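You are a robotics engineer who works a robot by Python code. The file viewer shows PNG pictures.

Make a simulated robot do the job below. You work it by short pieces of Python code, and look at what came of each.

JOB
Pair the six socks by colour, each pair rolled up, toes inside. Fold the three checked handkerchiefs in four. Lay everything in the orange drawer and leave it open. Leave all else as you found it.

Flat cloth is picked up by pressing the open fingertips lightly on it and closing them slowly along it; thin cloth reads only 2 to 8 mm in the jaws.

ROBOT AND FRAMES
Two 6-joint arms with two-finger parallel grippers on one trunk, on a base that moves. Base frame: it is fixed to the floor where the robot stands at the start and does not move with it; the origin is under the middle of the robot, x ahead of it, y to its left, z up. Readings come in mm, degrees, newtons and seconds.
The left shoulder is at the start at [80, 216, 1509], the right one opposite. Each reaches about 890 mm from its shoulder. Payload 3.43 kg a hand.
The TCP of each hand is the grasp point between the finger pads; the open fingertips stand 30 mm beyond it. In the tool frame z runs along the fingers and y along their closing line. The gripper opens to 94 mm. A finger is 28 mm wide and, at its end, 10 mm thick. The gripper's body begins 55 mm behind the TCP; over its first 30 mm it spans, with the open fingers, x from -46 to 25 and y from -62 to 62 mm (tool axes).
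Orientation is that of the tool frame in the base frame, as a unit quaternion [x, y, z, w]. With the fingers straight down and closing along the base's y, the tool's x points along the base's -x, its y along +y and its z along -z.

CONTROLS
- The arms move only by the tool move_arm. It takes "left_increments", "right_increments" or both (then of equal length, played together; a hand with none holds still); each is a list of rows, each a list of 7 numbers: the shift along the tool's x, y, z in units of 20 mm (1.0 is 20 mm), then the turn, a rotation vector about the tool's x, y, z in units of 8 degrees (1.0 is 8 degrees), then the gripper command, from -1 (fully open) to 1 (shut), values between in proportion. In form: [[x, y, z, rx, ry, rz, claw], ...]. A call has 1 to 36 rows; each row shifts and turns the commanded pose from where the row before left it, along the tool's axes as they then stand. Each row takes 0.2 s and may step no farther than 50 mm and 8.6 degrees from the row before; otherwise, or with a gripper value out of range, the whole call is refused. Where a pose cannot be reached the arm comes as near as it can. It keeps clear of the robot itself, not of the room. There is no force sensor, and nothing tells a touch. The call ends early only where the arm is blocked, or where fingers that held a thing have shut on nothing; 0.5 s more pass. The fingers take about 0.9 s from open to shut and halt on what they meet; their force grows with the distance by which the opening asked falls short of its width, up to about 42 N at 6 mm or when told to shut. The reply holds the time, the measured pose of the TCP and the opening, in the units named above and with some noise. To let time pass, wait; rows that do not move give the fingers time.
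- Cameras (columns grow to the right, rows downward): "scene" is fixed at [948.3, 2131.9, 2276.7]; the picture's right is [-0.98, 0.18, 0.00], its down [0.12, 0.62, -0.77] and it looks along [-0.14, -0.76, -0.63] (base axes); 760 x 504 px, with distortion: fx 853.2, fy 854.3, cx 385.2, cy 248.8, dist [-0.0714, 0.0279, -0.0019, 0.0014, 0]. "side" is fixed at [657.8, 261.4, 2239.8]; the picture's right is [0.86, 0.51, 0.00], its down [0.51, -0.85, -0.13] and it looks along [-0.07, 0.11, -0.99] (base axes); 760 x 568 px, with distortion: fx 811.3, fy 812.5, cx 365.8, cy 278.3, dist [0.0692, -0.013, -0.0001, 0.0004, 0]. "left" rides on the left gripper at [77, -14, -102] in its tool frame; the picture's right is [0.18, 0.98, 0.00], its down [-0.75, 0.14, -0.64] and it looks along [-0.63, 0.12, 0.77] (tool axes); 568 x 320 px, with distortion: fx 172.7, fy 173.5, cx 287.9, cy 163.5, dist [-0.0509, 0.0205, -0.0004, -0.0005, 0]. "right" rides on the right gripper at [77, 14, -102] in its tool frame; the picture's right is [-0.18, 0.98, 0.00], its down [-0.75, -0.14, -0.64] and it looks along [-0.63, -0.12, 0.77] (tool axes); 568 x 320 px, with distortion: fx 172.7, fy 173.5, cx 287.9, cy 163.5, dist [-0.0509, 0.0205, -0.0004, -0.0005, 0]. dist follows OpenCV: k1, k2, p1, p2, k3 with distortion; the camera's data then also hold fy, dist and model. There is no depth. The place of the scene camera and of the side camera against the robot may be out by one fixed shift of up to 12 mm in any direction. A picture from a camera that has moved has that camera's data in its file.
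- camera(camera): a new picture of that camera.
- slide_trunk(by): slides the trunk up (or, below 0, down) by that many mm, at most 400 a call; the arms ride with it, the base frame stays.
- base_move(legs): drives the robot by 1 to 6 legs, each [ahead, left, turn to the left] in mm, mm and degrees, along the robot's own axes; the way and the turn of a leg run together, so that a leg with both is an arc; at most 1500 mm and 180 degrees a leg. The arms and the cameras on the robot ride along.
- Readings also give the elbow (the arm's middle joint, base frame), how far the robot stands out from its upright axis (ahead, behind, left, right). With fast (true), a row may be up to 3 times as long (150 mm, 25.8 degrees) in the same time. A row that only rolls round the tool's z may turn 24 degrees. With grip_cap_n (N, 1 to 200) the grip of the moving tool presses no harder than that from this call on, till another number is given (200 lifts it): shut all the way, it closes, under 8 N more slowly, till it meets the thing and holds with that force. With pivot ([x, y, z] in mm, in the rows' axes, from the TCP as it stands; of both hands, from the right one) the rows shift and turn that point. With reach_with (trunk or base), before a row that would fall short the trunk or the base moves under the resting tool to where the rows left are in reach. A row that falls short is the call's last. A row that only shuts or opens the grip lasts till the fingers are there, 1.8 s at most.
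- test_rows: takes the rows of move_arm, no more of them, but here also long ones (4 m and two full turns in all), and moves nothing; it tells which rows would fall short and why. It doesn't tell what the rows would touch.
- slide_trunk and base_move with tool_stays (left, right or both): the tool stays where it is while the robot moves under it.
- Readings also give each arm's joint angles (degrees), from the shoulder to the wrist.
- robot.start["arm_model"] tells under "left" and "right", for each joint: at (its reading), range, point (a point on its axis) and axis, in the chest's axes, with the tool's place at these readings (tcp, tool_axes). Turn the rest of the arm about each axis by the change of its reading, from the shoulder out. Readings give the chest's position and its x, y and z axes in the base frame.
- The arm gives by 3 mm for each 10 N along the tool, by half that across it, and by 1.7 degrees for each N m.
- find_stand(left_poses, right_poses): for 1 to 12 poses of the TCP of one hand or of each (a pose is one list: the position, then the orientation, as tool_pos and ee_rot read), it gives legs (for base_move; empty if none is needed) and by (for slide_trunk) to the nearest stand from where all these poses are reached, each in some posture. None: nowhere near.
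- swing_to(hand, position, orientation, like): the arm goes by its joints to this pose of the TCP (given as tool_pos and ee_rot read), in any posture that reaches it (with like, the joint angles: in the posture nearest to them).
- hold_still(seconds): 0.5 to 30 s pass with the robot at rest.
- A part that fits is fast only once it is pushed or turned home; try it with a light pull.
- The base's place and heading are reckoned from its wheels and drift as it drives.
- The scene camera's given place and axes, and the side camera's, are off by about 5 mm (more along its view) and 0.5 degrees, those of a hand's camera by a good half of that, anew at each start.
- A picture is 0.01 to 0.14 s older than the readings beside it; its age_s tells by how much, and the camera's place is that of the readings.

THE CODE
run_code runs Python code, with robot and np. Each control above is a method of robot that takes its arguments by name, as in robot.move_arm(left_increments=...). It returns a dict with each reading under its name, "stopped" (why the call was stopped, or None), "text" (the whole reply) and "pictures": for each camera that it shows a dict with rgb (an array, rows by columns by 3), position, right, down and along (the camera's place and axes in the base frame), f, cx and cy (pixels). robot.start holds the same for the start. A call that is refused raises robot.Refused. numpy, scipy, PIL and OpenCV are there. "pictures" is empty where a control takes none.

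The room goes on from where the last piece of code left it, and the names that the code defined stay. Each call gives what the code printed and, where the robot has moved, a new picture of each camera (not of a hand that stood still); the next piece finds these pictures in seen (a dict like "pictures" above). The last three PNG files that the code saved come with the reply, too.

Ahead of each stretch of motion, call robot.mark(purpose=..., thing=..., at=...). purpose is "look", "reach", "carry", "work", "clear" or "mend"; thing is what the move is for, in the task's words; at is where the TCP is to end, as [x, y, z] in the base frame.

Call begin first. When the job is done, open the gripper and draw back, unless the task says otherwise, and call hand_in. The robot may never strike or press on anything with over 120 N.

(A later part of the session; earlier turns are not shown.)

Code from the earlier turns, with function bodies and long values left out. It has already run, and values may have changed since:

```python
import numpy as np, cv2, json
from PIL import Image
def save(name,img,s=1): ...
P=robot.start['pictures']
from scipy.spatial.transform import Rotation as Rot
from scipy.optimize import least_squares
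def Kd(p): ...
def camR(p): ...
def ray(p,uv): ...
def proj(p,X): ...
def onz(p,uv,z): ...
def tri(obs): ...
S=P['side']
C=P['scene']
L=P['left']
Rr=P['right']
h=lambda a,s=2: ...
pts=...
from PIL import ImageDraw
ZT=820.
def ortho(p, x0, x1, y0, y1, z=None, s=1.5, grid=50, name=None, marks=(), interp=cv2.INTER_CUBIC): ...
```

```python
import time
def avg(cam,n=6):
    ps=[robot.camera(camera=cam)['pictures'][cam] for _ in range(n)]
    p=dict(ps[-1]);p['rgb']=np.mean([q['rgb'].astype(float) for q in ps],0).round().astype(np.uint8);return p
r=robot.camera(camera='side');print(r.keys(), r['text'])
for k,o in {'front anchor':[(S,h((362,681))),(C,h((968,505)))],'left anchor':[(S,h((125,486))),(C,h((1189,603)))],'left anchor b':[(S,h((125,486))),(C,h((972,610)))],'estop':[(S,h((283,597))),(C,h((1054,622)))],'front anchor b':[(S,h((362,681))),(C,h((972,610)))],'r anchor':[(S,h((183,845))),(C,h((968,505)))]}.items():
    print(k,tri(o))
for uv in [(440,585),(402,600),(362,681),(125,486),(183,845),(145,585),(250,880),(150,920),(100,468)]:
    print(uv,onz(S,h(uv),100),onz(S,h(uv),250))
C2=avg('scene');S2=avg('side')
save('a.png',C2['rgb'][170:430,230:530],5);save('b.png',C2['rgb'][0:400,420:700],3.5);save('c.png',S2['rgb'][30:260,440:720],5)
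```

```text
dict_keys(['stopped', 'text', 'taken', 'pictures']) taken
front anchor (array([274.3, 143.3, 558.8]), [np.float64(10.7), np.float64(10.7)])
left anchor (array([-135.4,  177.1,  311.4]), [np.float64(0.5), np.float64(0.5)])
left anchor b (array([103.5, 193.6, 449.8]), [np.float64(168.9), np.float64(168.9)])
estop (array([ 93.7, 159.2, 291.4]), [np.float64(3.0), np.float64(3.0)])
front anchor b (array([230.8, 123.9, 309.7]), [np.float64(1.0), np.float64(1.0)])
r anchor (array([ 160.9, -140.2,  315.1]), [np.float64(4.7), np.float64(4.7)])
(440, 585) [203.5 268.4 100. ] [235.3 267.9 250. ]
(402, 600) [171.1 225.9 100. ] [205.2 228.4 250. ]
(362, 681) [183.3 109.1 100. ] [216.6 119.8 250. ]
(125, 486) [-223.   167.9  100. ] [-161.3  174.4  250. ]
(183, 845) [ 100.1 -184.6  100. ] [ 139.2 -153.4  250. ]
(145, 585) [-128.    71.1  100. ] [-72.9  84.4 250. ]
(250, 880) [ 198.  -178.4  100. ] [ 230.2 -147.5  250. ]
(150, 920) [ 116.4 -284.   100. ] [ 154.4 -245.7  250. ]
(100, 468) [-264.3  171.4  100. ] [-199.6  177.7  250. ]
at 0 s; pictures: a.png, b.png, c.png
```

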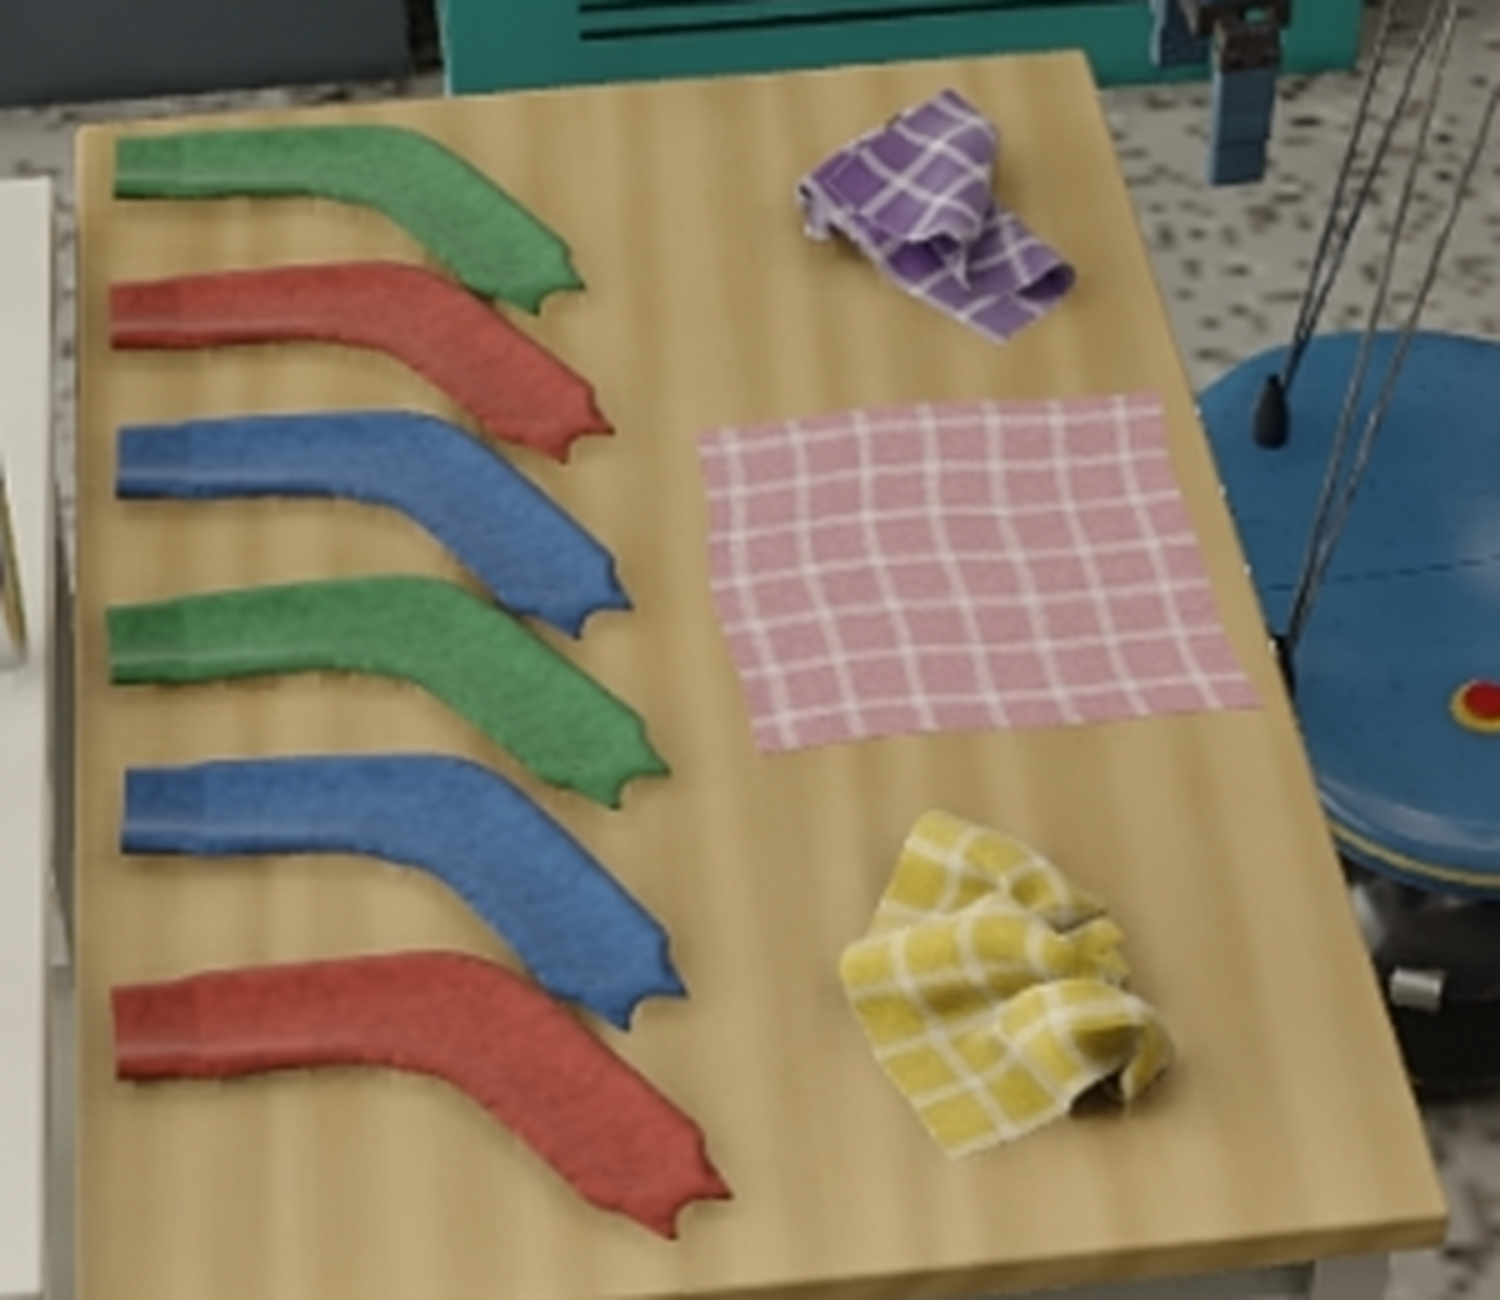

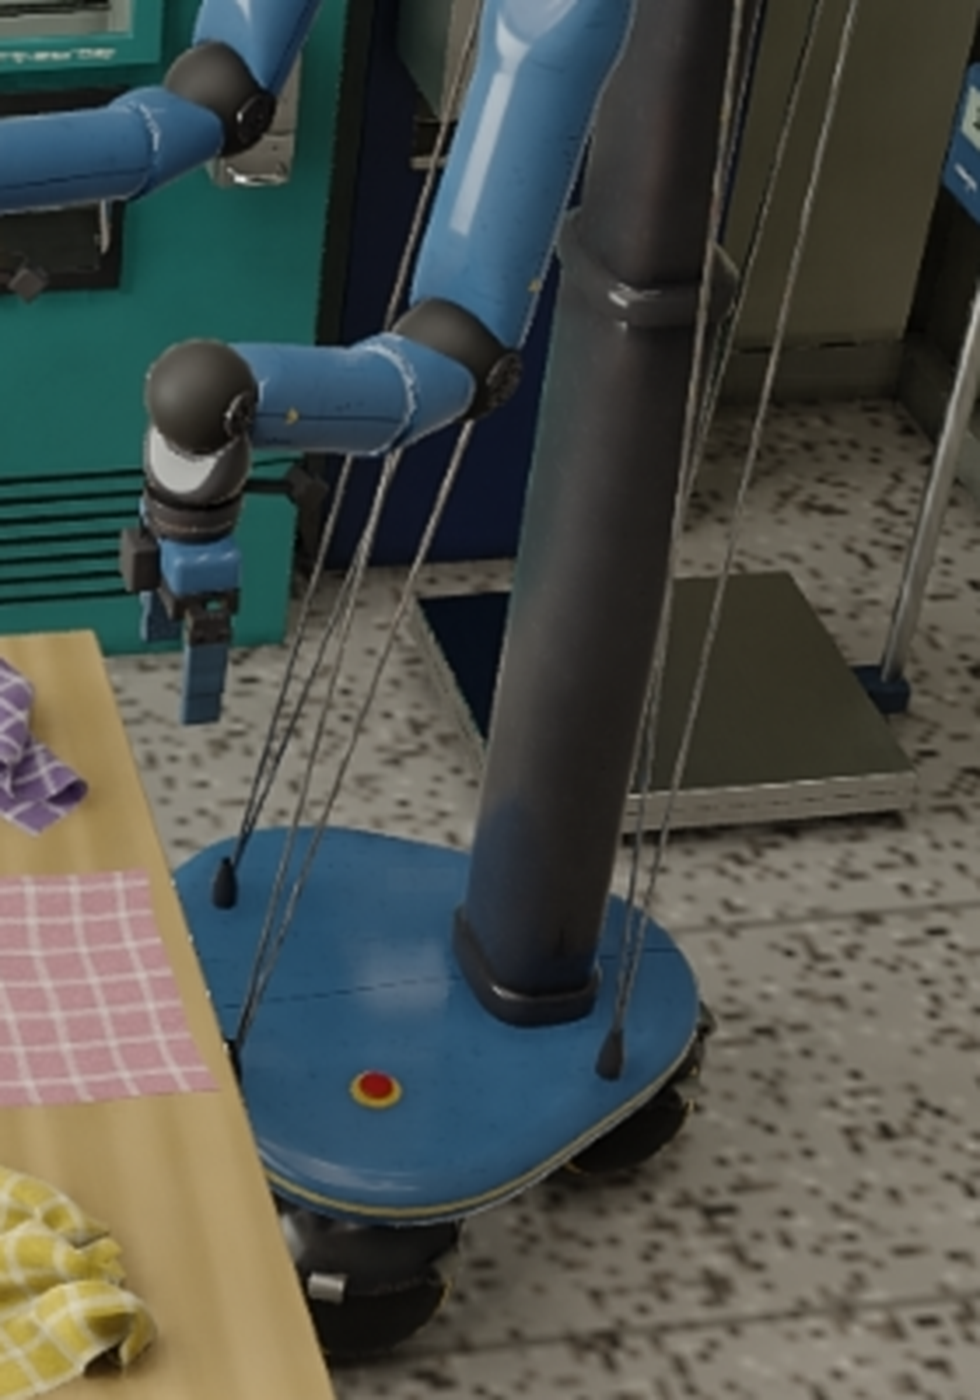

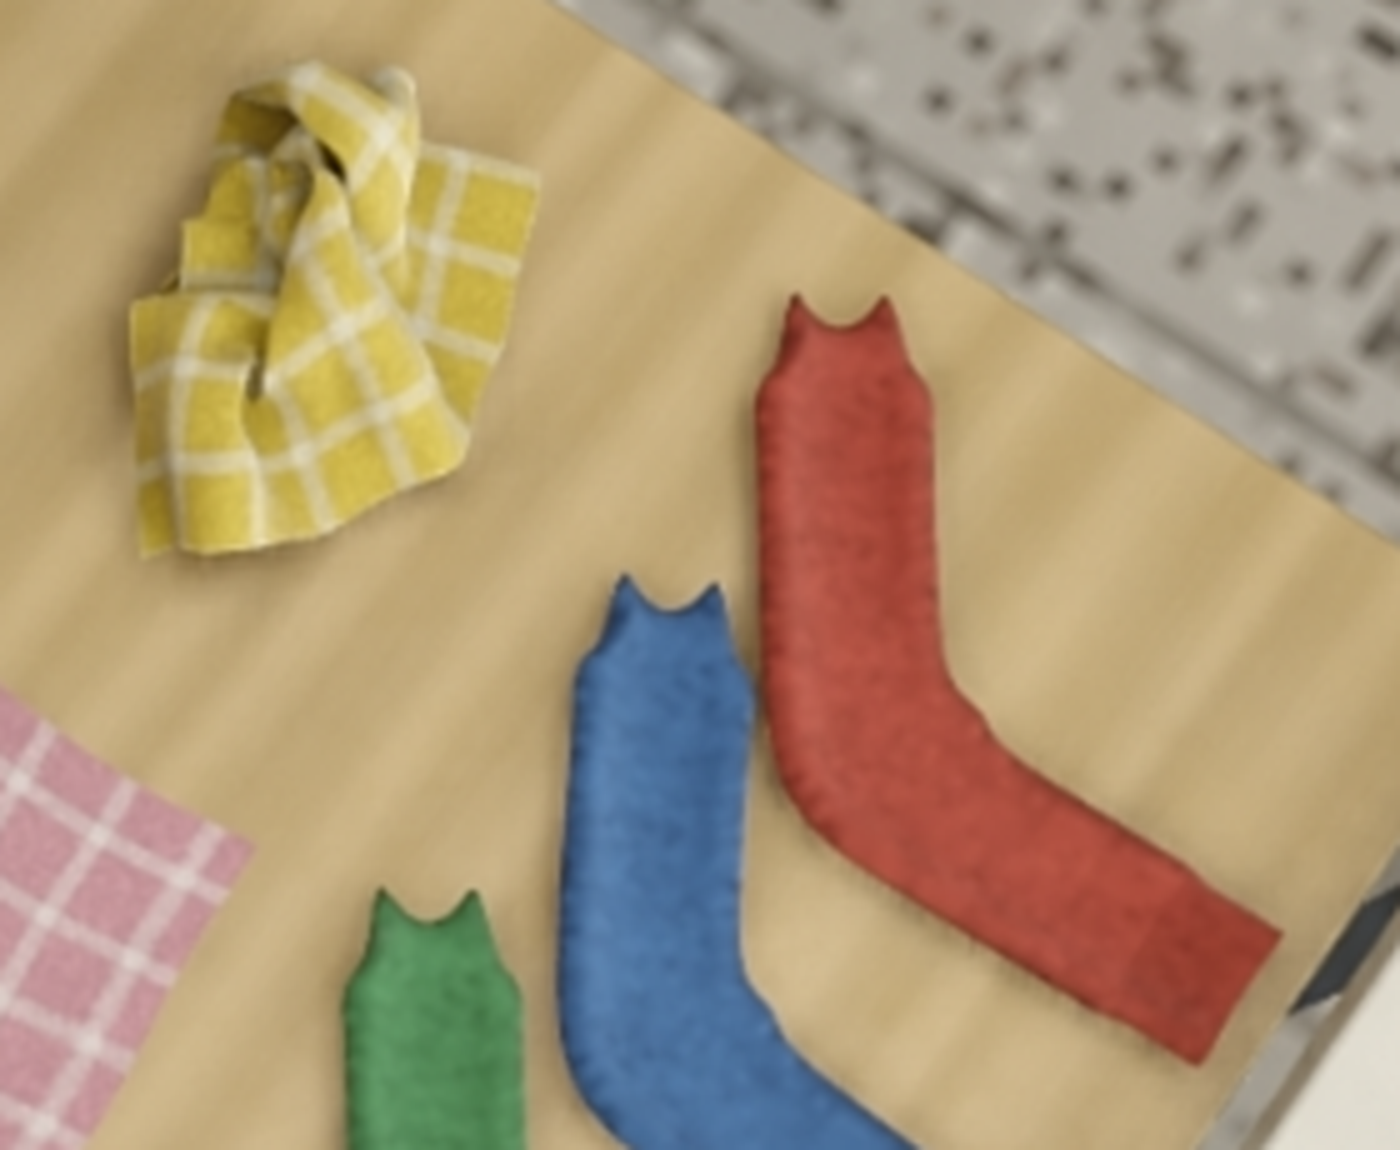

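```python
def plane(p,a,b):
    n=np.cross(ray(p,a),ray(p,b));n/=np.linalg.norm(n);return n,n@p['position']
k35=lambda u,v:((u+.5)/3.5-.5+420,(v+.5)/3.5-.5)
for sa,sb in [((362,681),(0,527)),((362,681),(0,657))]:
  for ca,cb in [((238,1040),(393,460)),((238,1040),(470,425))]:
    n1,d1=plane(S,h(sa),h(sb));n2,d2=plane(C,k35(*ca),k35(*cb))
    print(sb,cb,[np.linalg.solve([n1,n2,[0,0,1]],[d1,d2,z]) for z in (310,690,820,1500)])
AM=robot.start['arm_model']
def rodr(a,t):
    a=np.array(a,float);a/=np.linalg.norm(a);K=np.array([[0,-a[2],a[1]],[a[2],0,-a[0]],[-a[1],a[0],0]]);return np.eye(3)+np.sin(t)*K+(1-np.cos(t))*K@K
JI=[0,1,3,4,5,6]
def fk(hand,q,full=False):
    m=AM[hand];R=np.eye(3);t=np.zeros(3);pts=[];ax=[]
    for i,qq in zip(JI,q):
        p=np.array(m['point'][i]);pts.append(R@p+t);ax.append(R@np.array(m['axis'][i]))
        Ri=rodr(m['axis'][i],np.radians(qq-m['at'][i]));t=R@(p-Ri@p)+t;R=R@Ri
    pos=R@np.array(m['tcp'])+t;Rt=R@np.array(m['tool_axes']).T
    return (pos,Rt,np.array(pts),np.array(ax)) if full else (pos,Rt)
LIM={hd:np.array([AM[hd]['range'][i] for i in JI]) for hd in AM}
def ik(hand,pos,R,q0,it=60):
    q=np.array(q0,float);lim=LIM[hand]
    for _ in range(it):
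        p,Rt,pts,ax=fk(hand,q,True)
        e=np.r_[pos-p,200*Rot.from_matrix(R@Rt.T).as_rotvec()]
        if np.linalg.norm(e)<.3:break
        J=np.r_[np.cross(ax,p-pts).T,200*ax.T]
        dq=np.degrees(np.linalg.solve(J.T@J+25*np.eye(6),J.T@e));m=np.abs(dq).max()
        if m>20:dq*=20/m
        q=np.clip(q+dq,lim[:,0],lim[:,1])
    return q,np.linalg.norm(e)
for hd in AM:
    q=[AM[hd]['at'][i] for i in JI];print(fk(hd,q))
    print(fk(hd,[0,0,90,0,0,0],True))
```

```text
(0, 527) (393, 460) [array([233. , 124.5, 310. ]), array([188., 134., 690.]), array([172.6, 137.3, 820. ]), array([  92. ,  154.3, 1500. ])]
(0, 527) (470, 425) [array([236.6, 125. , 310. ]), array([155. , 129.5, 690. ]), array([127.2, 131.1, 820. ]), array([ -18.7,  139.2, 1500. ])]
(0, 657) (393, 460) [array([233.8, 126. , 310. ]), array([158.1,  72.3, 690. ]), array([132.2,  53.9, 820. ]), array([  -3.2,  -42.3, 1500. ])]
(0, 657) (470, 425) [array([238.5, 128.4, 310. ]), array([107.8,  46.9, 690. ]), array([ 63.1,  19. , 820. ]), array([-170.8, -127. , 1500. ])]
(array([ 409.1,  442.5, -460.5]), array([[-1., -0.,  0.],
       [-0.,  1.,  0.],
       [-0.,  0., -1.]]))
(array([ 639.3,  215.5, -399. ]), array([[ 0., -0.,  1.],
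       [ 0.,  1.,  0.],
       [-1.,  0.,  0.]]), array([[  79.7,  215.5,  102.1],
       [  79.7,  215.5,    0.2],
       [ 116.8,  215.5, -362.1],
       [ 218.4,  215.6, -399.2],
       [ 434.3,  215.6, -399.1],
       [ 504.3,  215.5, -399.1]]), array([[-0., -0.,  1.],
       [ 0., -1., -0.],
       [ 0., -1., -0.],
       [-1., -0., -0.],
       [ 0., -1., -0.],
       [-1., -0., -0.]]))
(array([ 510.4,    0.7, -505.8]), array([[-1.,  0.,  0.],
       [ 0.,  1.,  0.],
       [-0.,  0., -1.]]))
(array([ 639.4, -215.8, -399.1]), array([[ 0.,  0.,  1.],
       [ 0.,  1., -0.],
       [-1.,  0.,  0.]]), array([[  79.7, -215.8,  102.1],
       [  79.7, -215.8,    0.2],
       [ 116.8, -215.8, -362.2],
       [ 218.5, -215.7, -399.2],
       [ 434.4, -215.8, -399.2],
       [ 504.4, -215.8, -399.1]]), array([[ 0.,  0., -1.],
       [-0., -1., -0.],
       [-0., -1., -0.],
       [ 1., -0.,  0.],
       [-0., -1., -0.],
       [ 1., -0.,  0.]]))
at 0 s; pictures: none, as the robot has not moved
```

```python
from scipy import ndimage as ndi
def colmask(img,col):
    hsv=cv2.cvtColor(img,cv2.COLOR_RGB2HSV).astype(float);H,Sa,V=hsv[...,0]*2,hsv[...,1]/255,hsv[...,2]/255
    if col=='red': return ((H<18)|(H>350))&(Sa>.45)
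    if col=='green': return (H>85)&(H<165)&(Sa>.25)
    if col=='blue': return (H>195)&(H<235)&(Sa>.35)
def blobs(p,col,box=(560,1015,60,980),z=None,minA=3000):
    img=ortho(p,*box,z=z,s=1);m=ndi.binary_opening(colmask(img,col),iterations=1);lab,n=ndi.label(m);out=[]
    for i in range(1,n+1):
        r,c=np.nonzero(lab==i)
        if len(r)>minA: out.append(np.c_[box[1]-r-.5,box[3]-c-.5])
    return sorted(out,key=lambda a:-a[:,1].mean())
def unit(a): a=np.radians(a);return np.array([np.cos(a),np.sin(a)])
def sockfit(B):
    xm=B[:,0].max()
    leg=np.array([[x,B[abs(B[:,0]-x)<1,1].mean()] for x in np.arange(xm-100,xm-15,5)])
    kl=np.polyfit(leg[:,0],leg[:,1],1)
    ym=B[:,1].max()
    ft=np.array([[B[abs(B[:,1]-y)<1,0].mean(),y] for y in np.arange(ym-100,ym-55,3)])
    kf=np.polyfit(ft[:,1],ft[:,0],1)
    heel=np.linalg.solve([[kl[0],-1],[-1,kf[0]]],[-kl[1],-kf[1]])
    al=np.degrees(np.arctan(kl[0]));af=np.degrees(np.arctan2(-1,-kf[0]))
    Ll=np.percentile((B-heel)@unit(al),99.8);Lf=np.max((heel-B)@unit(af))
    return dict(heel=heel,al=al,af=af,cuff=heel+Ll*unit(al),toe=heel-Lf*unit(af),Ll=Ll,Lf=Lf,area=len(B))
SK={}
for col in('red','green','blue'):
    for i,B in enumerate(blobs(S2,col,z=826)):
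        SK[col[0].upper()+str(i+1)]=sockfit(B)
for k,v in SK.items():print(k,{a:np.round(b,1) for a,b in v.items()})
def Rz(a):return Rot.from_euler('z',a,degrees=True).as_matrix()
R0=np.diag([-1.,1,-1])
def ori(yaw=0,lean=0,tilt=0):
    # yaw about z; lean: fingers point forward (about closing axis); tilt: fingers point to the hand's left (about horizontal forward axis)
    return Rz(yaw)@Rot.from_euler('x',tilt,degrees=True).as_matrix()@Rot.from_euler('y',-lean,degrees=True).as_matrix()@R0
def reach(hand,pos,R,base,trunk,q0=None):
    Rb=Rz(base[2]);o=np.array([base[0],base[1],1508.4+trunk])
    pl=Rb.T@(np.array(pos)-o)
    if q0 is None:
        sy=216 if hand=='left' else -216
        az=np.degrees(np.arctan2(pl[1]-sy,pl[0]-80));q0=[az if hand=='left' else -az,35,70,0,-90,0]
    q,e=ik(hand,pl,Rb.T@R,q0)
    el=Rb@fk(hand,q,True)[2][2]+o
    return q,e,el
for base in[(185,560,-3),(185,620,-3),(200,560,8)]:
  for trunk in(-250,-320):
    print(base,trunk)
    for k,v in SK.items():
        f=v['toe']+45*unit(v['af']);l=v['cuff']-80*unit(v['al'])
        res=[]
        for hand,pt,yaws in(('left',f,(v['af']+90,v['af'])),('right',l,(v['al'],))):
          for yaw in yaws:
            for lean in(0,10,20,30,40,50):
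                R=ori(yaw,lean);pos=np.r_[pt,822]-30*R[:,2]
                q,e,el=reach(hand,pos,R,base,trunk)
                if e<1 and q[2]>20:res.append((hand[0],round(yaw),lean,int(q[2]),int(el[2])));break
            else:res.append((hand[0],round(yaw),None))
        print('  ',k,res)
```

```text
R1 {'heel': array([849.1, 787.1]), 'al': np.float64(-2.4), 'af': np.float64(-59.3), 'cuff': array([1003.6,  780.5]), 'toe': array([763.4, 931.2]), 'Ll': np.float64(154.6), 'Lf': np.float64(167.7), 'area': np.int64(18946)}
R2 {'heel': array([811.2, 265.6]), 'al': np.float64(-3.5), 'af': np.float64(-60.5), 'cuff': array([965.8, 256.2]), 'toe': array([728.5, 411.6]), 'Ll': np.float64(154.9), 'Lf': np.float64(167.8), 'area': np.int64(18962)}
G1 {'heel': array([833. , 525.4]), 'al': np.float64(-1.4), 'af': np.float64(-57.8), 'cuff': array([986.5, 521.5]), 'toe': array([743.3, 667.9]), 'Ll': np.float64(153.5), 'Lf': np.float64(168.4), 'area': np.int64(19008)}
G2 {'heel': array([800.1, 136.9]), 'al': np.float64(-6.5), 'af': np.float64(-62.8), 'cuff': array([952.7, 119.4]), 'toe': array([722.9, 286.9]), 'Ll': np.float64(153.6), 'Lf': np.float64(168.7), 'area': np.int64(19027)}
B1 {'heel': array([835.2, 658.3]), 'al': np.float64(-7.2), 'af': np.float64(-64.1), 'cuff': array([986.8, 639.1]), 'toe': array([762.1, 808.6]), 'Ll': np.float64(152.9), 'Lf': np.float64(167.1), 'area': np.int64(18278)}
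B2 {'heel': array([816.9, 397.5]), 'al': np.float64(-6.5), 'af': np.float64(-63.3), 'cuff': array([970. , 380.1]), 'toe': array([742.1, 546.2]), 'Ll': np.float64(154.1), 'Lf': np.float64(166.5), 'area': np.int64(18301)}
(185, 560, -3) -250
   R1 [('l', 31, 0, 82, 966), ('l', -59, 0, 82, 966), ('r', -2, None)]
   R2 [('l', 30, 0, 47, 1052), ('l', -60, 0, 47, 1052), ('r', -3, 0, 36, 1082)]
   G1 [('l', 32, 0, 85, 958), ('l', -58, 0, 85, 958), ('r', -1, 10, 34, 1086)]
   G2 [('l', 27, None), ('l', -63, 20, 42, 1060), ('r', -7, 10, 49, 1045)]
   B1 [('l', 26, 0, 87, 955), ('l', -64, 0, 87, 955), ('r', -7, 30, 36, 1068)]
   B2 [('l', 27, 0, 73, 986), ('l', -63, 0, 73, 986), ('r', -6, 0, 35, 1085)]
(185, 560, -3) -320
   R1 [('l', 31, 20, 105, 871), ('l', -59, 30, 91, 892), ('r', -2, None)]
   R2 [('l', 30, 0, 56, 992), ('l', -60, 0, 56, 992), ('r', -3, 0, 48, 1015)]
   G1 [('l', 32, 20, 102, 876), ('l', -58, 20, 104, 873), ('r', -1, 10, 46, 1017)]
   G2 [('l', 27, None), ('l', -63, 10, 29, 1067), ('r', -7, 0, 37, 1046)]
   B1 [('l', 26, 20, 108, 865), ('l', -64, 30, 100, 874), ('r', -7, 20, 33, 1051)]
   B2 [('l', 27, 20, 90, 902), ('l', -63, 10, 88, 910), ('r', -6, 0, 47, 1017)]
(185, 620, -3) -250
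   R1 [('l', 31, 0, 84, 960), ('l', -59, 0, 84, 960), ('r', -2, None)]
   R2 [('l', 30, 10, 22, 1120), ('l', -60, 10, 46, 1054), ('r', -3, 0, 27, 1109)]
   G1 [('l', 32, 0, 80, 970), ('l', -58, 0, 80, 970), ('r', -1, 10, 44, 1059)]
   G2 [('l', 27, None), ('l', -63, 30, 31, 1082), ('r', -7, 10, 35, 1083)]
   B1 [('l', 26, 0, 86, 958), ('l', -64, 0, 86, 958), ('r', -7, 20, 38, 1069)]
   B2 [('l', 27, 0, 63, 1012), ('l', -63, 0, 63, 1012), ('r', -6, 0, 37, 1081)]
(185, 620, -3) -320
   R1 [('l', 31, 20, 107, 868), ('l', -59, 30, 97, 880), ('r', -2, 40, 30, 1037)]
   R2 [('l', 30, 0, 33, 1058), ('l', -60, 0, 32, 1059), ('r', -3, 0, 42, 1032)]
   G1 [('l', 32, 20, 96, 889), ('l', -58, 20, 101, 879), ('r', -1, 0, 28, 1072)]
   G2 [('l', 27, None), ('l', -63, 30, 46, 1004), ('r', -7, 10, 47, 1015)]
   B1 [('l', 26, 20, 106, 869), ('l', -64, 30, 102, 870), ('r', -7, 10, 28, 1071)]
   B2 [('l', 27, 0, 70, 957), ('l', -63, 0, 70, 957), ('r', -6, 0, 48, 1014)]
(200, 560, 8) -250
   R1 [('l', 31, 0, 75, 982), ('l', -59, 0, 75, 982), ('r', -2, 50, 28, 1063)]
   R2 [('l', 30, 0, 25, 1115), ('l', -60, 0, 25, 1115), ('r', -3, 0, 63, 1012)]
   G1 [('l', 32, 0, 77, 977), ('l', -58, 0, 77, 977), ('r', -1, 0, 47, 1052)]
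   G2 [('l', 27, None), ('l', -63, 30, 42, 1050), ('r', -7, 0, 53, 1037)]
   B1 [('l', 26, 0, 79, 972), ('l', -64, 0, 79, 972), ('r', -7, 10, 39, 1072)]
   B2 [('l', 27, 0, 63, 1011), ('l', -63, 0, 63, 1011), ('r', -6, 0, 64, 1009)]
(200, 560, 8) -320
   R1 [('l', 31, 10, 91, 903), ('l', -59, 30, 86, 902), ('r', -2, 30, 27, 1058)]
   R2 [('l', 30, 0, 41, 1035), ('l', -60, 0, 41, 1034), ('r', -3, 0, 70, 957)]
   G1 [('l', 32, 20, 95, 891), ('l', -58, 20, 97, 886), ('r', -1, 0, 56, 992)]
   G2 [('l', 27, None), ('l', -63, 20, 36, 1042), ('r', -7, 0, 61, 979)]
   B1 [('l', 26, 20, 102, 877), ('l', -64, 30, 94, 885), ('r', -7, 0, 27, 1076)]
   B2 [('l', 27, 0, 70, 956), ('l', -63, 0, 70, 956), ('r', -6, 10, 83, 923)]
at 0 s; pictures: none, as the robot has not moved
```

```python
def ony(p,uv,y):
    v=ray(p,uv);return p['position']+v*(y-p['position'][1])/v[1]
for uv in [(985,848),(1012,846),(977,1000),(1003,1000)]:
    print(uv,ony(C,h(uv),965),ony(C,h(uv),945))
# left cam: feet of the legs on the floor
k4=lambda u,v:((u+.5)/4-.5+130,(v+.5)/4-.5+10)
for uv in [(400,60),(400,98),(950,235),(945,258)]: print(uv,onz(L,k4(*uv),0))
ortho(S,-400,500,-400,500,z=120,s=1.2,name='a.png',grid=100)
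ortho(C,-400,700,-400,700,z=120,s=1.1,name='b.png',grid=100)
```

```text
(985, 848) [487.2 965.  759.4] [479.3 945.  733.4]
(1012, 846) [455.2 965.  755.6] [446.8 945.  729.6]
(977, 1000) [472. 965. 460.] [463.8 945.  428.9]
(1003, 1000) [437.5 965.  450.5] [428.8 945.  419.2]
(400, 60) [400.2 128.4   0. ]
(400, 98) [441.8 127.5   0. ]
(950, 235) [458.3 939.    0. ]
(945, 258) [489.5 946.1   0. ]
at 0 s; pictures: a.png, b.png
```

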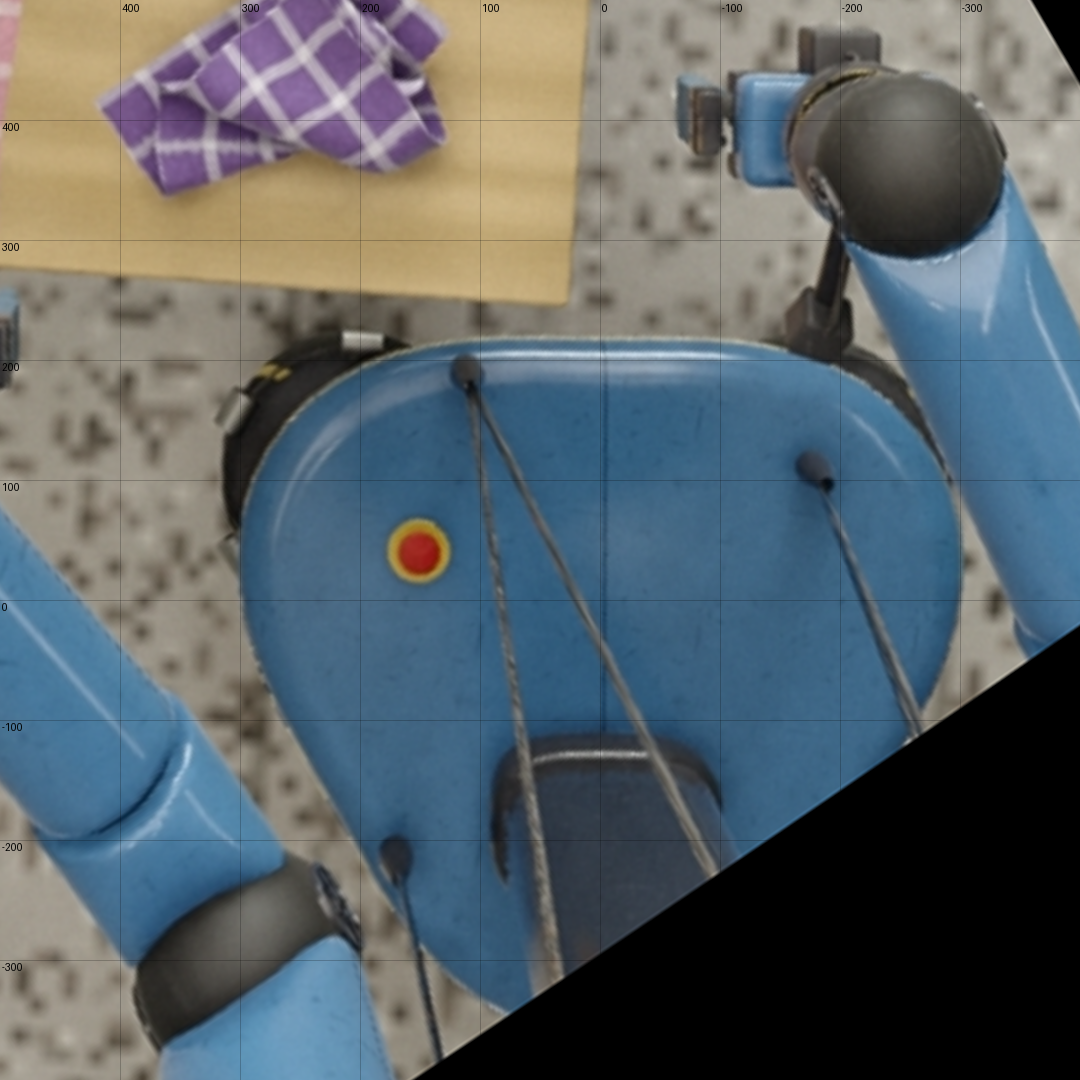

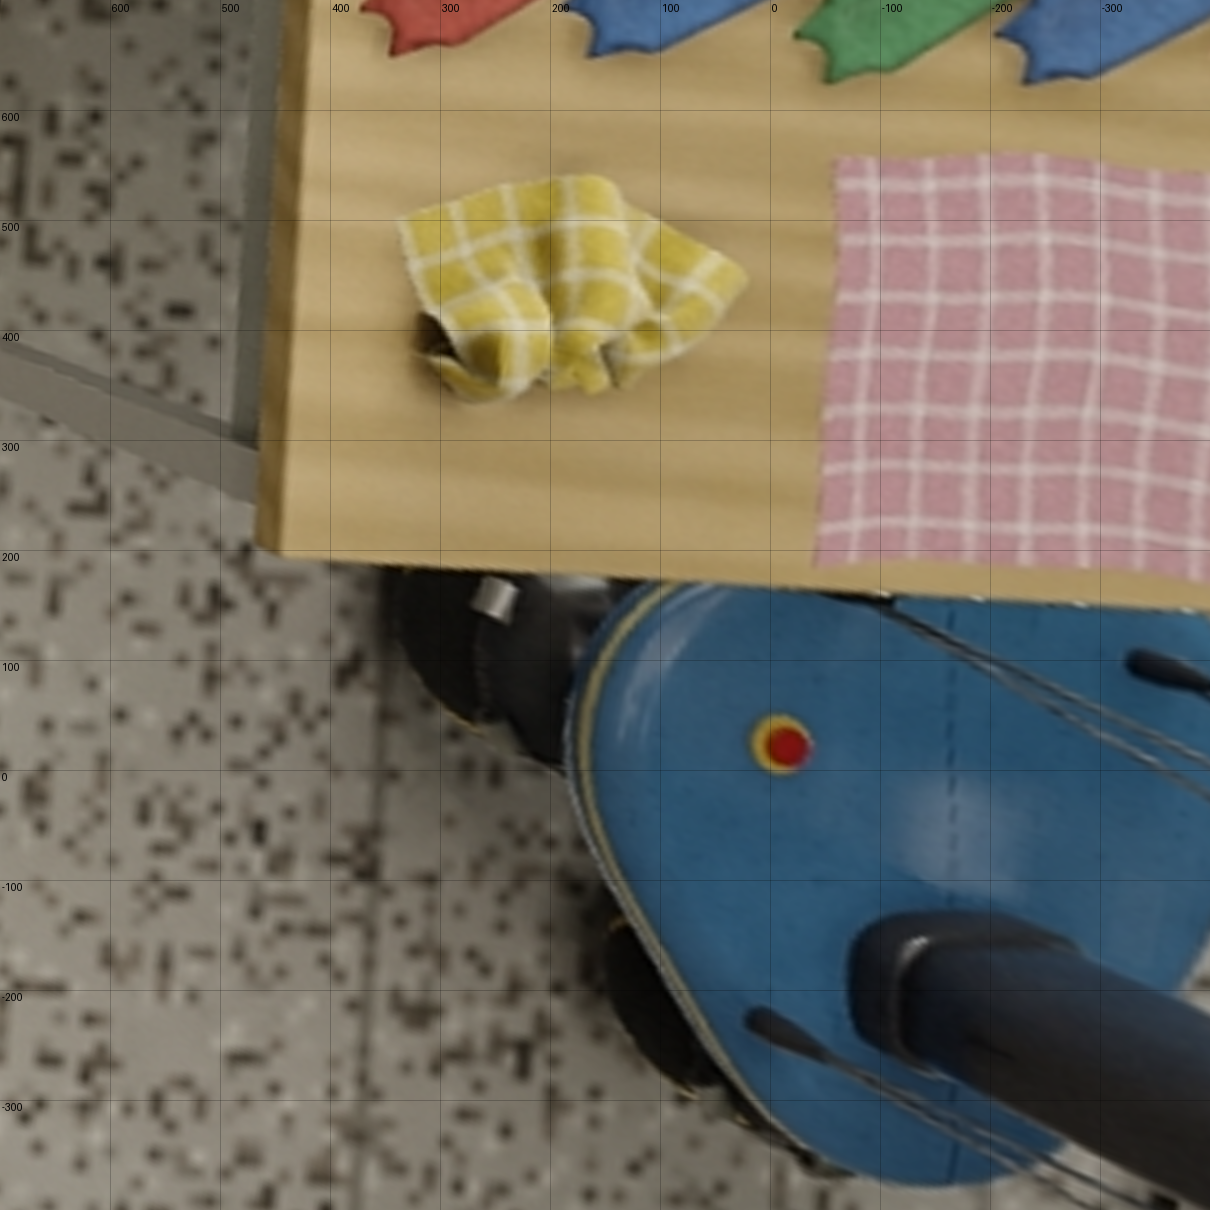

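```python
ST=dict(robot.start)
def upd(r,quiet=False):
    global ST
    ST={**ST,**{k:v for k,v in r.items() if k not in('pictures',)}}
    if not quiet:
        print('t',r.get('clock'),'stopped:',r.get('stopped'))
        for hd in('left','right'):
            if hd+'_tool_pos' in r: print(' ',hd,r[hd+'_tool_pos'],'open',r[hd+'_opening'],'q',r[hd+'_joint angles'])
    return r
robot.mark(purpose='reach',thing='socks',at=[690,650,1002])
r=upd(robot.base_move(legs=[[225,566,8]]))
print(r['text'])
```

```text
t 3.6 stopped: None
  left [515.2, 1077.2, 1048.4] open 94.0 q [34.6, 9.2, 0.0, 104.9, 0.1, -114.0, -34.6]
  right [686.0, 657.4, 1002.6] open 94.0 q [-26.7, 20.7, 0.0, 80.3, 0.0, -101.0, 26.7]
clock: 3.6
left_tool_pos: [515.2, 1077.2, 1048.4]
left_ee_rot: [-0.08, 0.997, 0.001, 0.001]
left_opening: 94.0
left_joint angles: [34.6, 9.2, 0.0, 104.9, 0.1, -114.0, -34.6]
left_elbow: [295.0, 867.0, 1157.0]
right_tool_pos: [686.0, 657.4, 1002.6]
right_ee_rot: [-0.08, 0.997, 0.001, 0.001]
right_opening: 94.0
right_joint angles: [-26.7, 20.7, 0.0, 80.3, 0.0, -101.0, 26.7]
right_elbow: [428.0, 472.0, 1183.0]
trunk travel left (down, up): [-840.0, 0.0]
robot x, y, heading: [182.7, 575.5, 9.3]
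stands out: [560.0, 380.0, 500.0, 340.0]
chest position: [182.0, 574.2, 1508.4]
chest axes: [[0.9871, 0.1601, 0.0005], [-0.1601, 0.9871, 0.0013], [-0.0003, -0.0014, 1.0]]
at 4 s; pictures: scene, right, left, side
```

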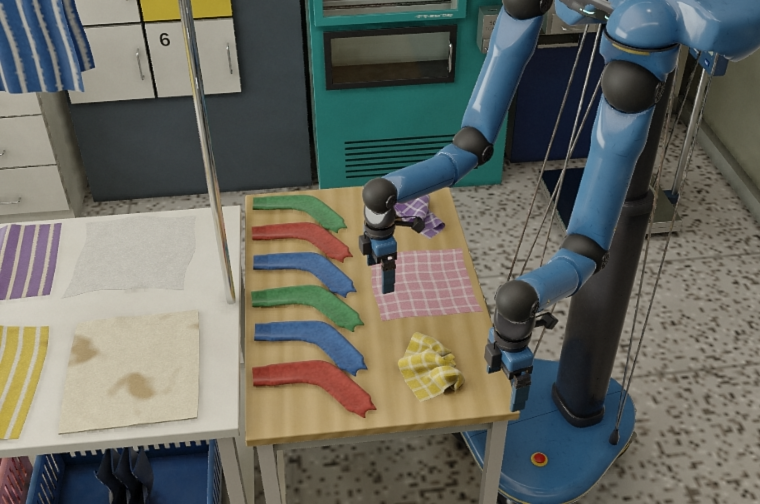

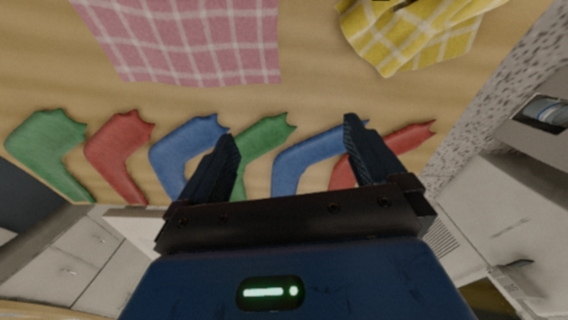

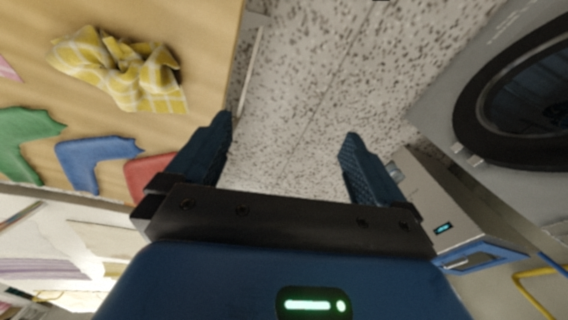

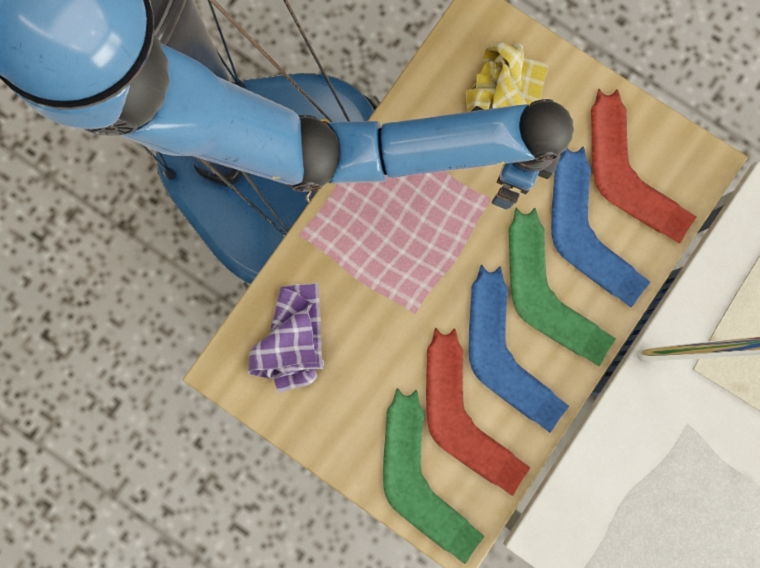

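```python
R1p=avg('right');L1p=avg('left');S3=avg('side');C3=avg('scene')
save('a.png',R1p['rgb'][0:220],2.7)
ortho(R1p,480,900,250,1000,s=2,name='b.png');ortho(S2,480,900,250,1000,s=2,name='c.png')
print({k:v for k,v in R1p.items() if k!='rgb'})
```

```text
{'position': array([ 607.8,  659.8, 1103.7]), 'right': array([0., 1., 0.]), 'down': array([ 0.8, -0. ,  0.6]), 'along': array([ 0.6, -0. , -0.8]), 'f': 172.7, 'cx': 287.9, 'cy': 163.5, 'fy': 173.5, 'dist': array([-0.1,  0. , -0. , -0. ,  0. ]), 'model': 'radial', 'age_s': 0.028}
at 4 s; pictures: a.png, b.png, c.png
```

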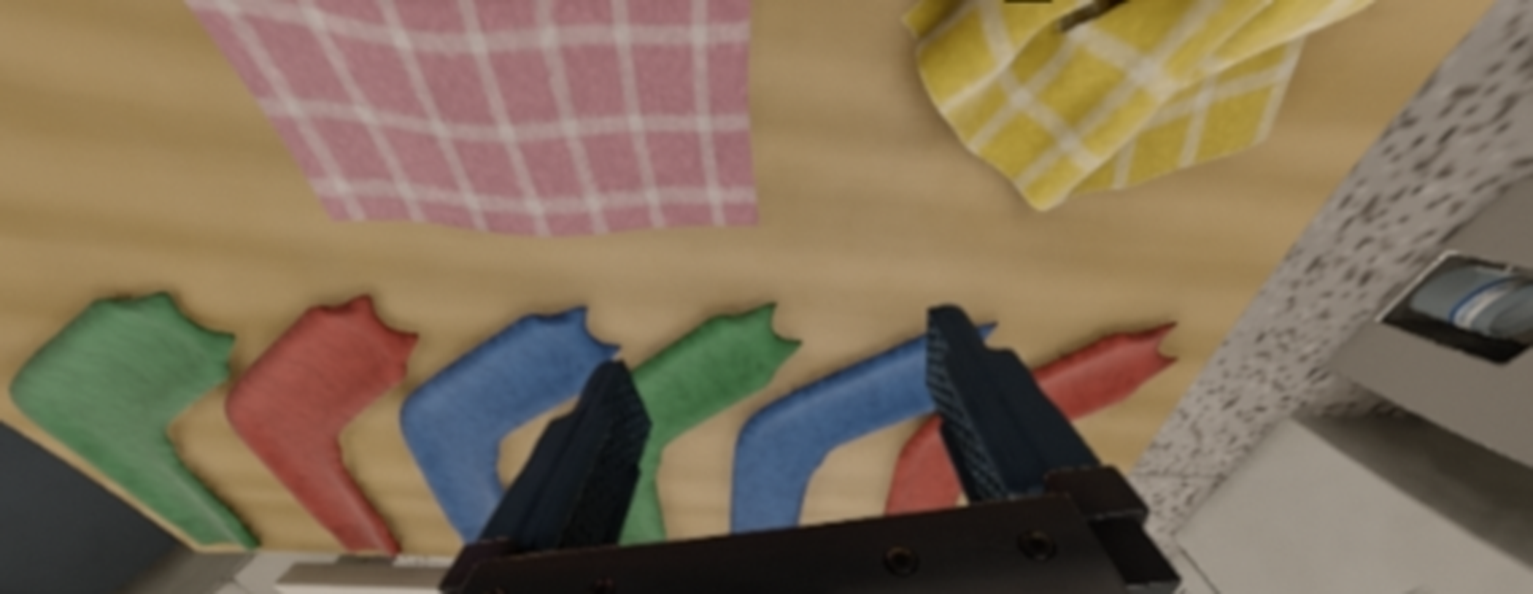

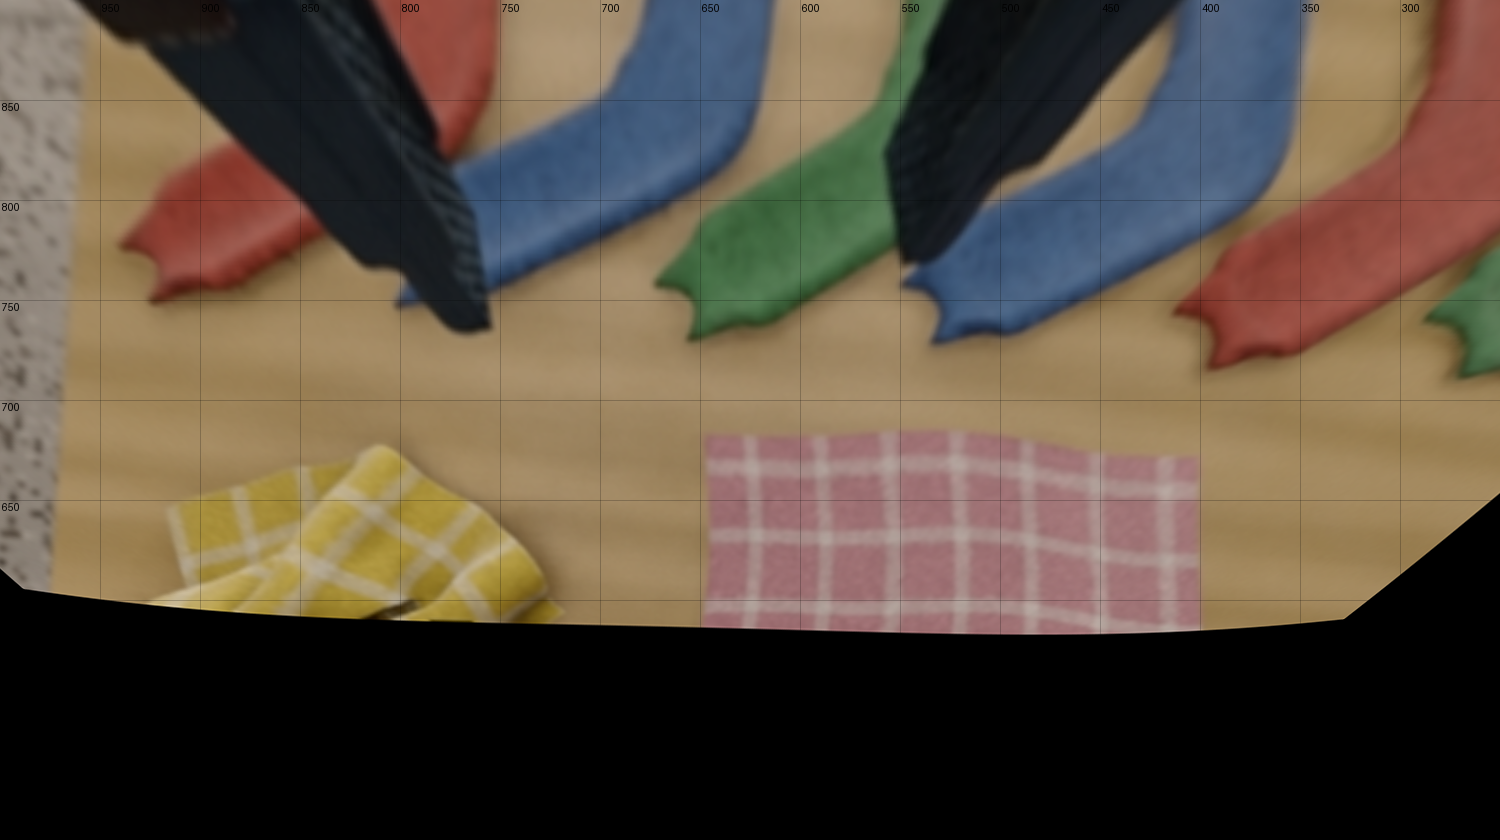

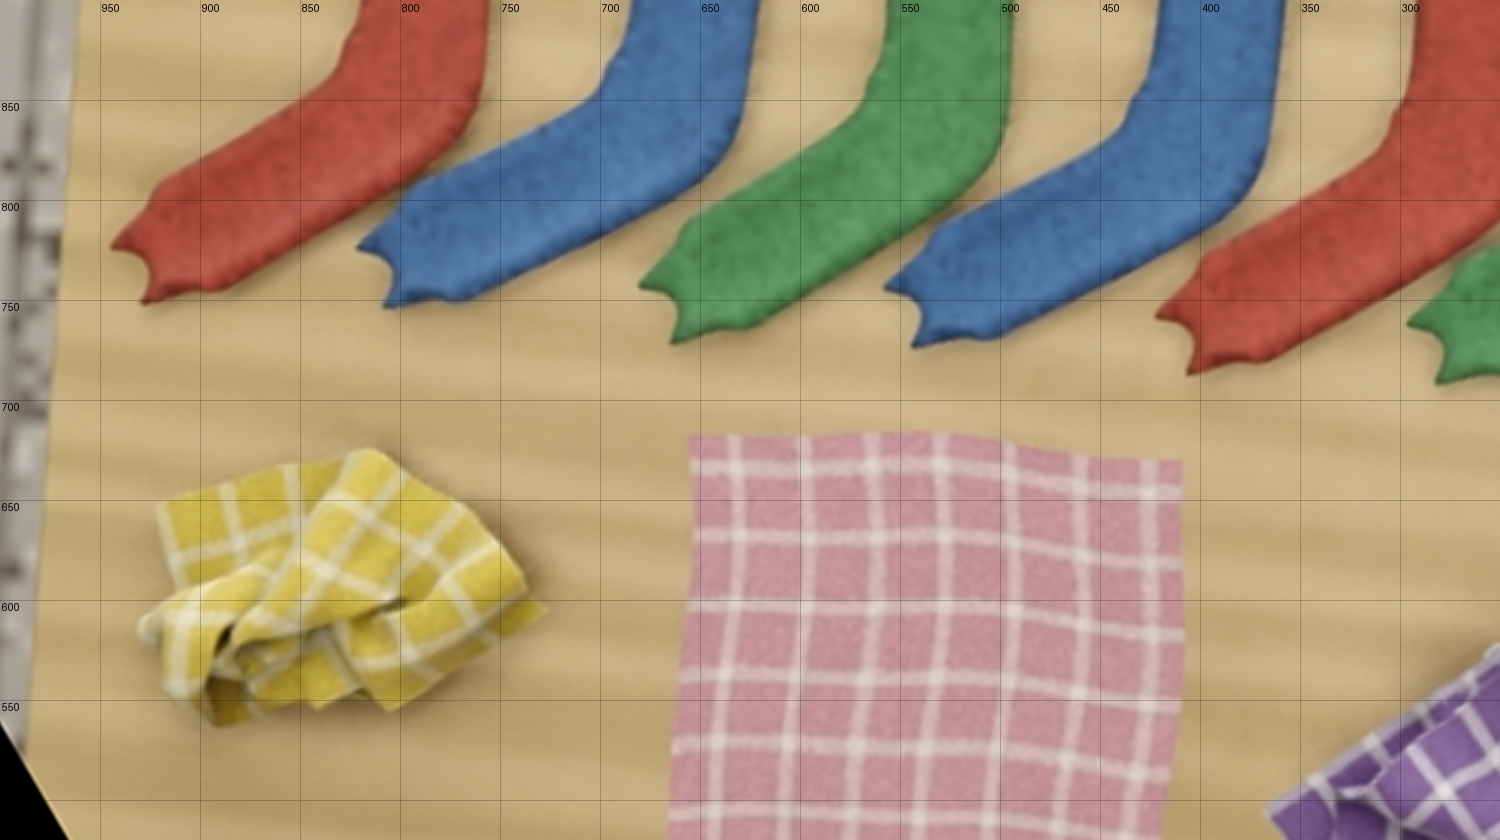

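```python
def feat(img):
    f=img.astype(np.float32);g=cv2.GaussianBlur(f,(0,0),2.0);s=g.sum(2,keepdims=True)+1
    c=g/s*300;return np.dstack([c[...,0]-c[...,1],c[...,2]-c[...,1]]).astype(np.float32)
def match(pa,pb,xy,z,hw=16,sr=14):
    A=feat(ortho(pa,xy[0]-hw,xy[0]+hw,xy[1]-hw,xy[1]+hw,z=z,s=2));B=feat(ortho(pb,xy[0]-hw-sr,xy[0]+hw+sr,xy[1]-hw-sr,xy[1]+hw+sr,z=z,s=2))
    m=cv2.matchTemplate(B,A,cv2.TM_CCOEFF_NORMED);r,c=np.unravel_index(m.argmax(),m.shape)
    if min(r,c)==0 or max(r,c)==m.shape[0]-1:return None,0
    sub=lambda a,b,c_:(a-c_)/(2*(a-2*b+c_))
    rr=r+sub(m[r-1,c],m[r,c],m[r+1,c]);cc=c+sub(m[r,c-1],m[r,c],m[r,c+1])
    return np.array([xy[0]-(rr/2-sr),xy[1]-(cc/2-sr)]),m.max()
F=[((x,y),0) for x,y in [(667,632),(667,564),(665,496),(654,426),(632,598),(631,528),(622,460),(598,634),(596,530),(584,425),(530,642),(526,537),(513,432),(460,648),(456,544),(446,437),(683,655),(670,409),(434,670),(422,424)]]
F+=[(tuple(v['toe']+8*unit(v['af'])),1) for v in SK.values()]
views={'S':S2,'C':C2,'R1':R1p,'L1':L1p,'L0':L,'R0':Rr}
OBS=[]
for i,(xy,t) in enumerate(F):
    z=820+4*t;OBS.append((i,'S',proj(S2,[*xy,z])))
    for n in('C','R1','L1','L0','R0'):
        p=views[n];uv=proj(p,[*xy,z]);H_,W_=p['rgb'].shape[:2]
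        if not(12<uv[0]<W_-12 and 8<uv[1]<H_-8):continue
        q,sc=match(S2,p,xy,z)
        if sc>.8:OBS.append((i,n,proj(p,[*q,z])))
from collections import Counter;print(Counter(o[1] for o in OBS))
def adj(p,d):
    q=dict(p);R=Rot.from_rotvec(np.radians(d[3:6])).as_matrix()
    q['position']=np.array(p['position'])+d[:3]
    for k in('right','down','along'):q[k]=R@np.array(p[k])
    return q
def adjw(p,d):
    Rc=camR(p);return adj(p,np.r_[Rc.T@d[:3],Rc.T@d[3:6]])
def model(x):
    V={'S':adj(S2,x[0:6]),'C':adj(C2,x[6:12]),'R1':adjw(R1p,x[12:18]),'L1':adjw(L1p,x[18:24])}
    for n,p,d in(('R0',Rr,x[12:18]),('L0',L,x[18:24])):
        q=adjw(p,d);o=np.array([180,570,0.]);Rq=Rz(x[26]);dd=np.r_[Rq@(q['position']-o)+o+[x[24],x[25],0]-q['position'],0,0,x[26]];V[n]=adj(q,dd)
    return V
def resid(x):
    V=model(x);X=x[29:].reshape(-1,2);r=[]
    for i,n,uv in OBS:r.append((proj(V[n],[*X[i],x[27]+F[i][1]*x[28]])-uv)/.35)
    pr=np.r_[x[0:3]/9,x[3:6]/.5,x[6:9]/9,x[9:12]/.5,x[12:15]/2,x[15:18]/.25,x[18:21]/2,x[21:24]/.25,x[24:26]/6,x[26]/.6,(x[28]-5)/3]
    return np.r_[np.concatenate(r),pr]
x0=np.r_[np.zeros(27),820,4,np.array([f[0] for f in F]).ravel()]
sol=least_squares(resid,x0,loss='soft_l1');x=sol.x
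cov=np.linalg.inv(sol.jac.T@sol.jac)
np.set_printoptions(precision=2)
print(x[:24].reshape(4,6),x[24:29],np.sqrt(np.diag(cov))[27:29],np.median(abs(sol.fun)))
np.set_printoptions(precision=1)
CAL={'side':x[0:6].copy(),'scene':x[6:12].copy(),'right':x[12:18].copy(),'left':x[18:24].copy()}
```

```text
Counter({'S': 26, 'C': 26, 'L0': 18, 'R1': 17, 'R0': 4, 'L1': 2})
[[ -1.22  -8.21   8.09  -0.08  -0.11   0.46]
 [ -4.42 -11.45   2.67   0.11  -0.19  -0.13]
 [  0.77  -0.08  -1.77   0.06  -0.15  -0.26]
 [ -0.48  -0.03   4.01  -0.04   0.09   0.22]] [  1.85  -5.08   0.09 821.26   1.93] [2.95 0.44] 0.16756700504617228
at 4 s; pictures: none, as the robot has not moved
```

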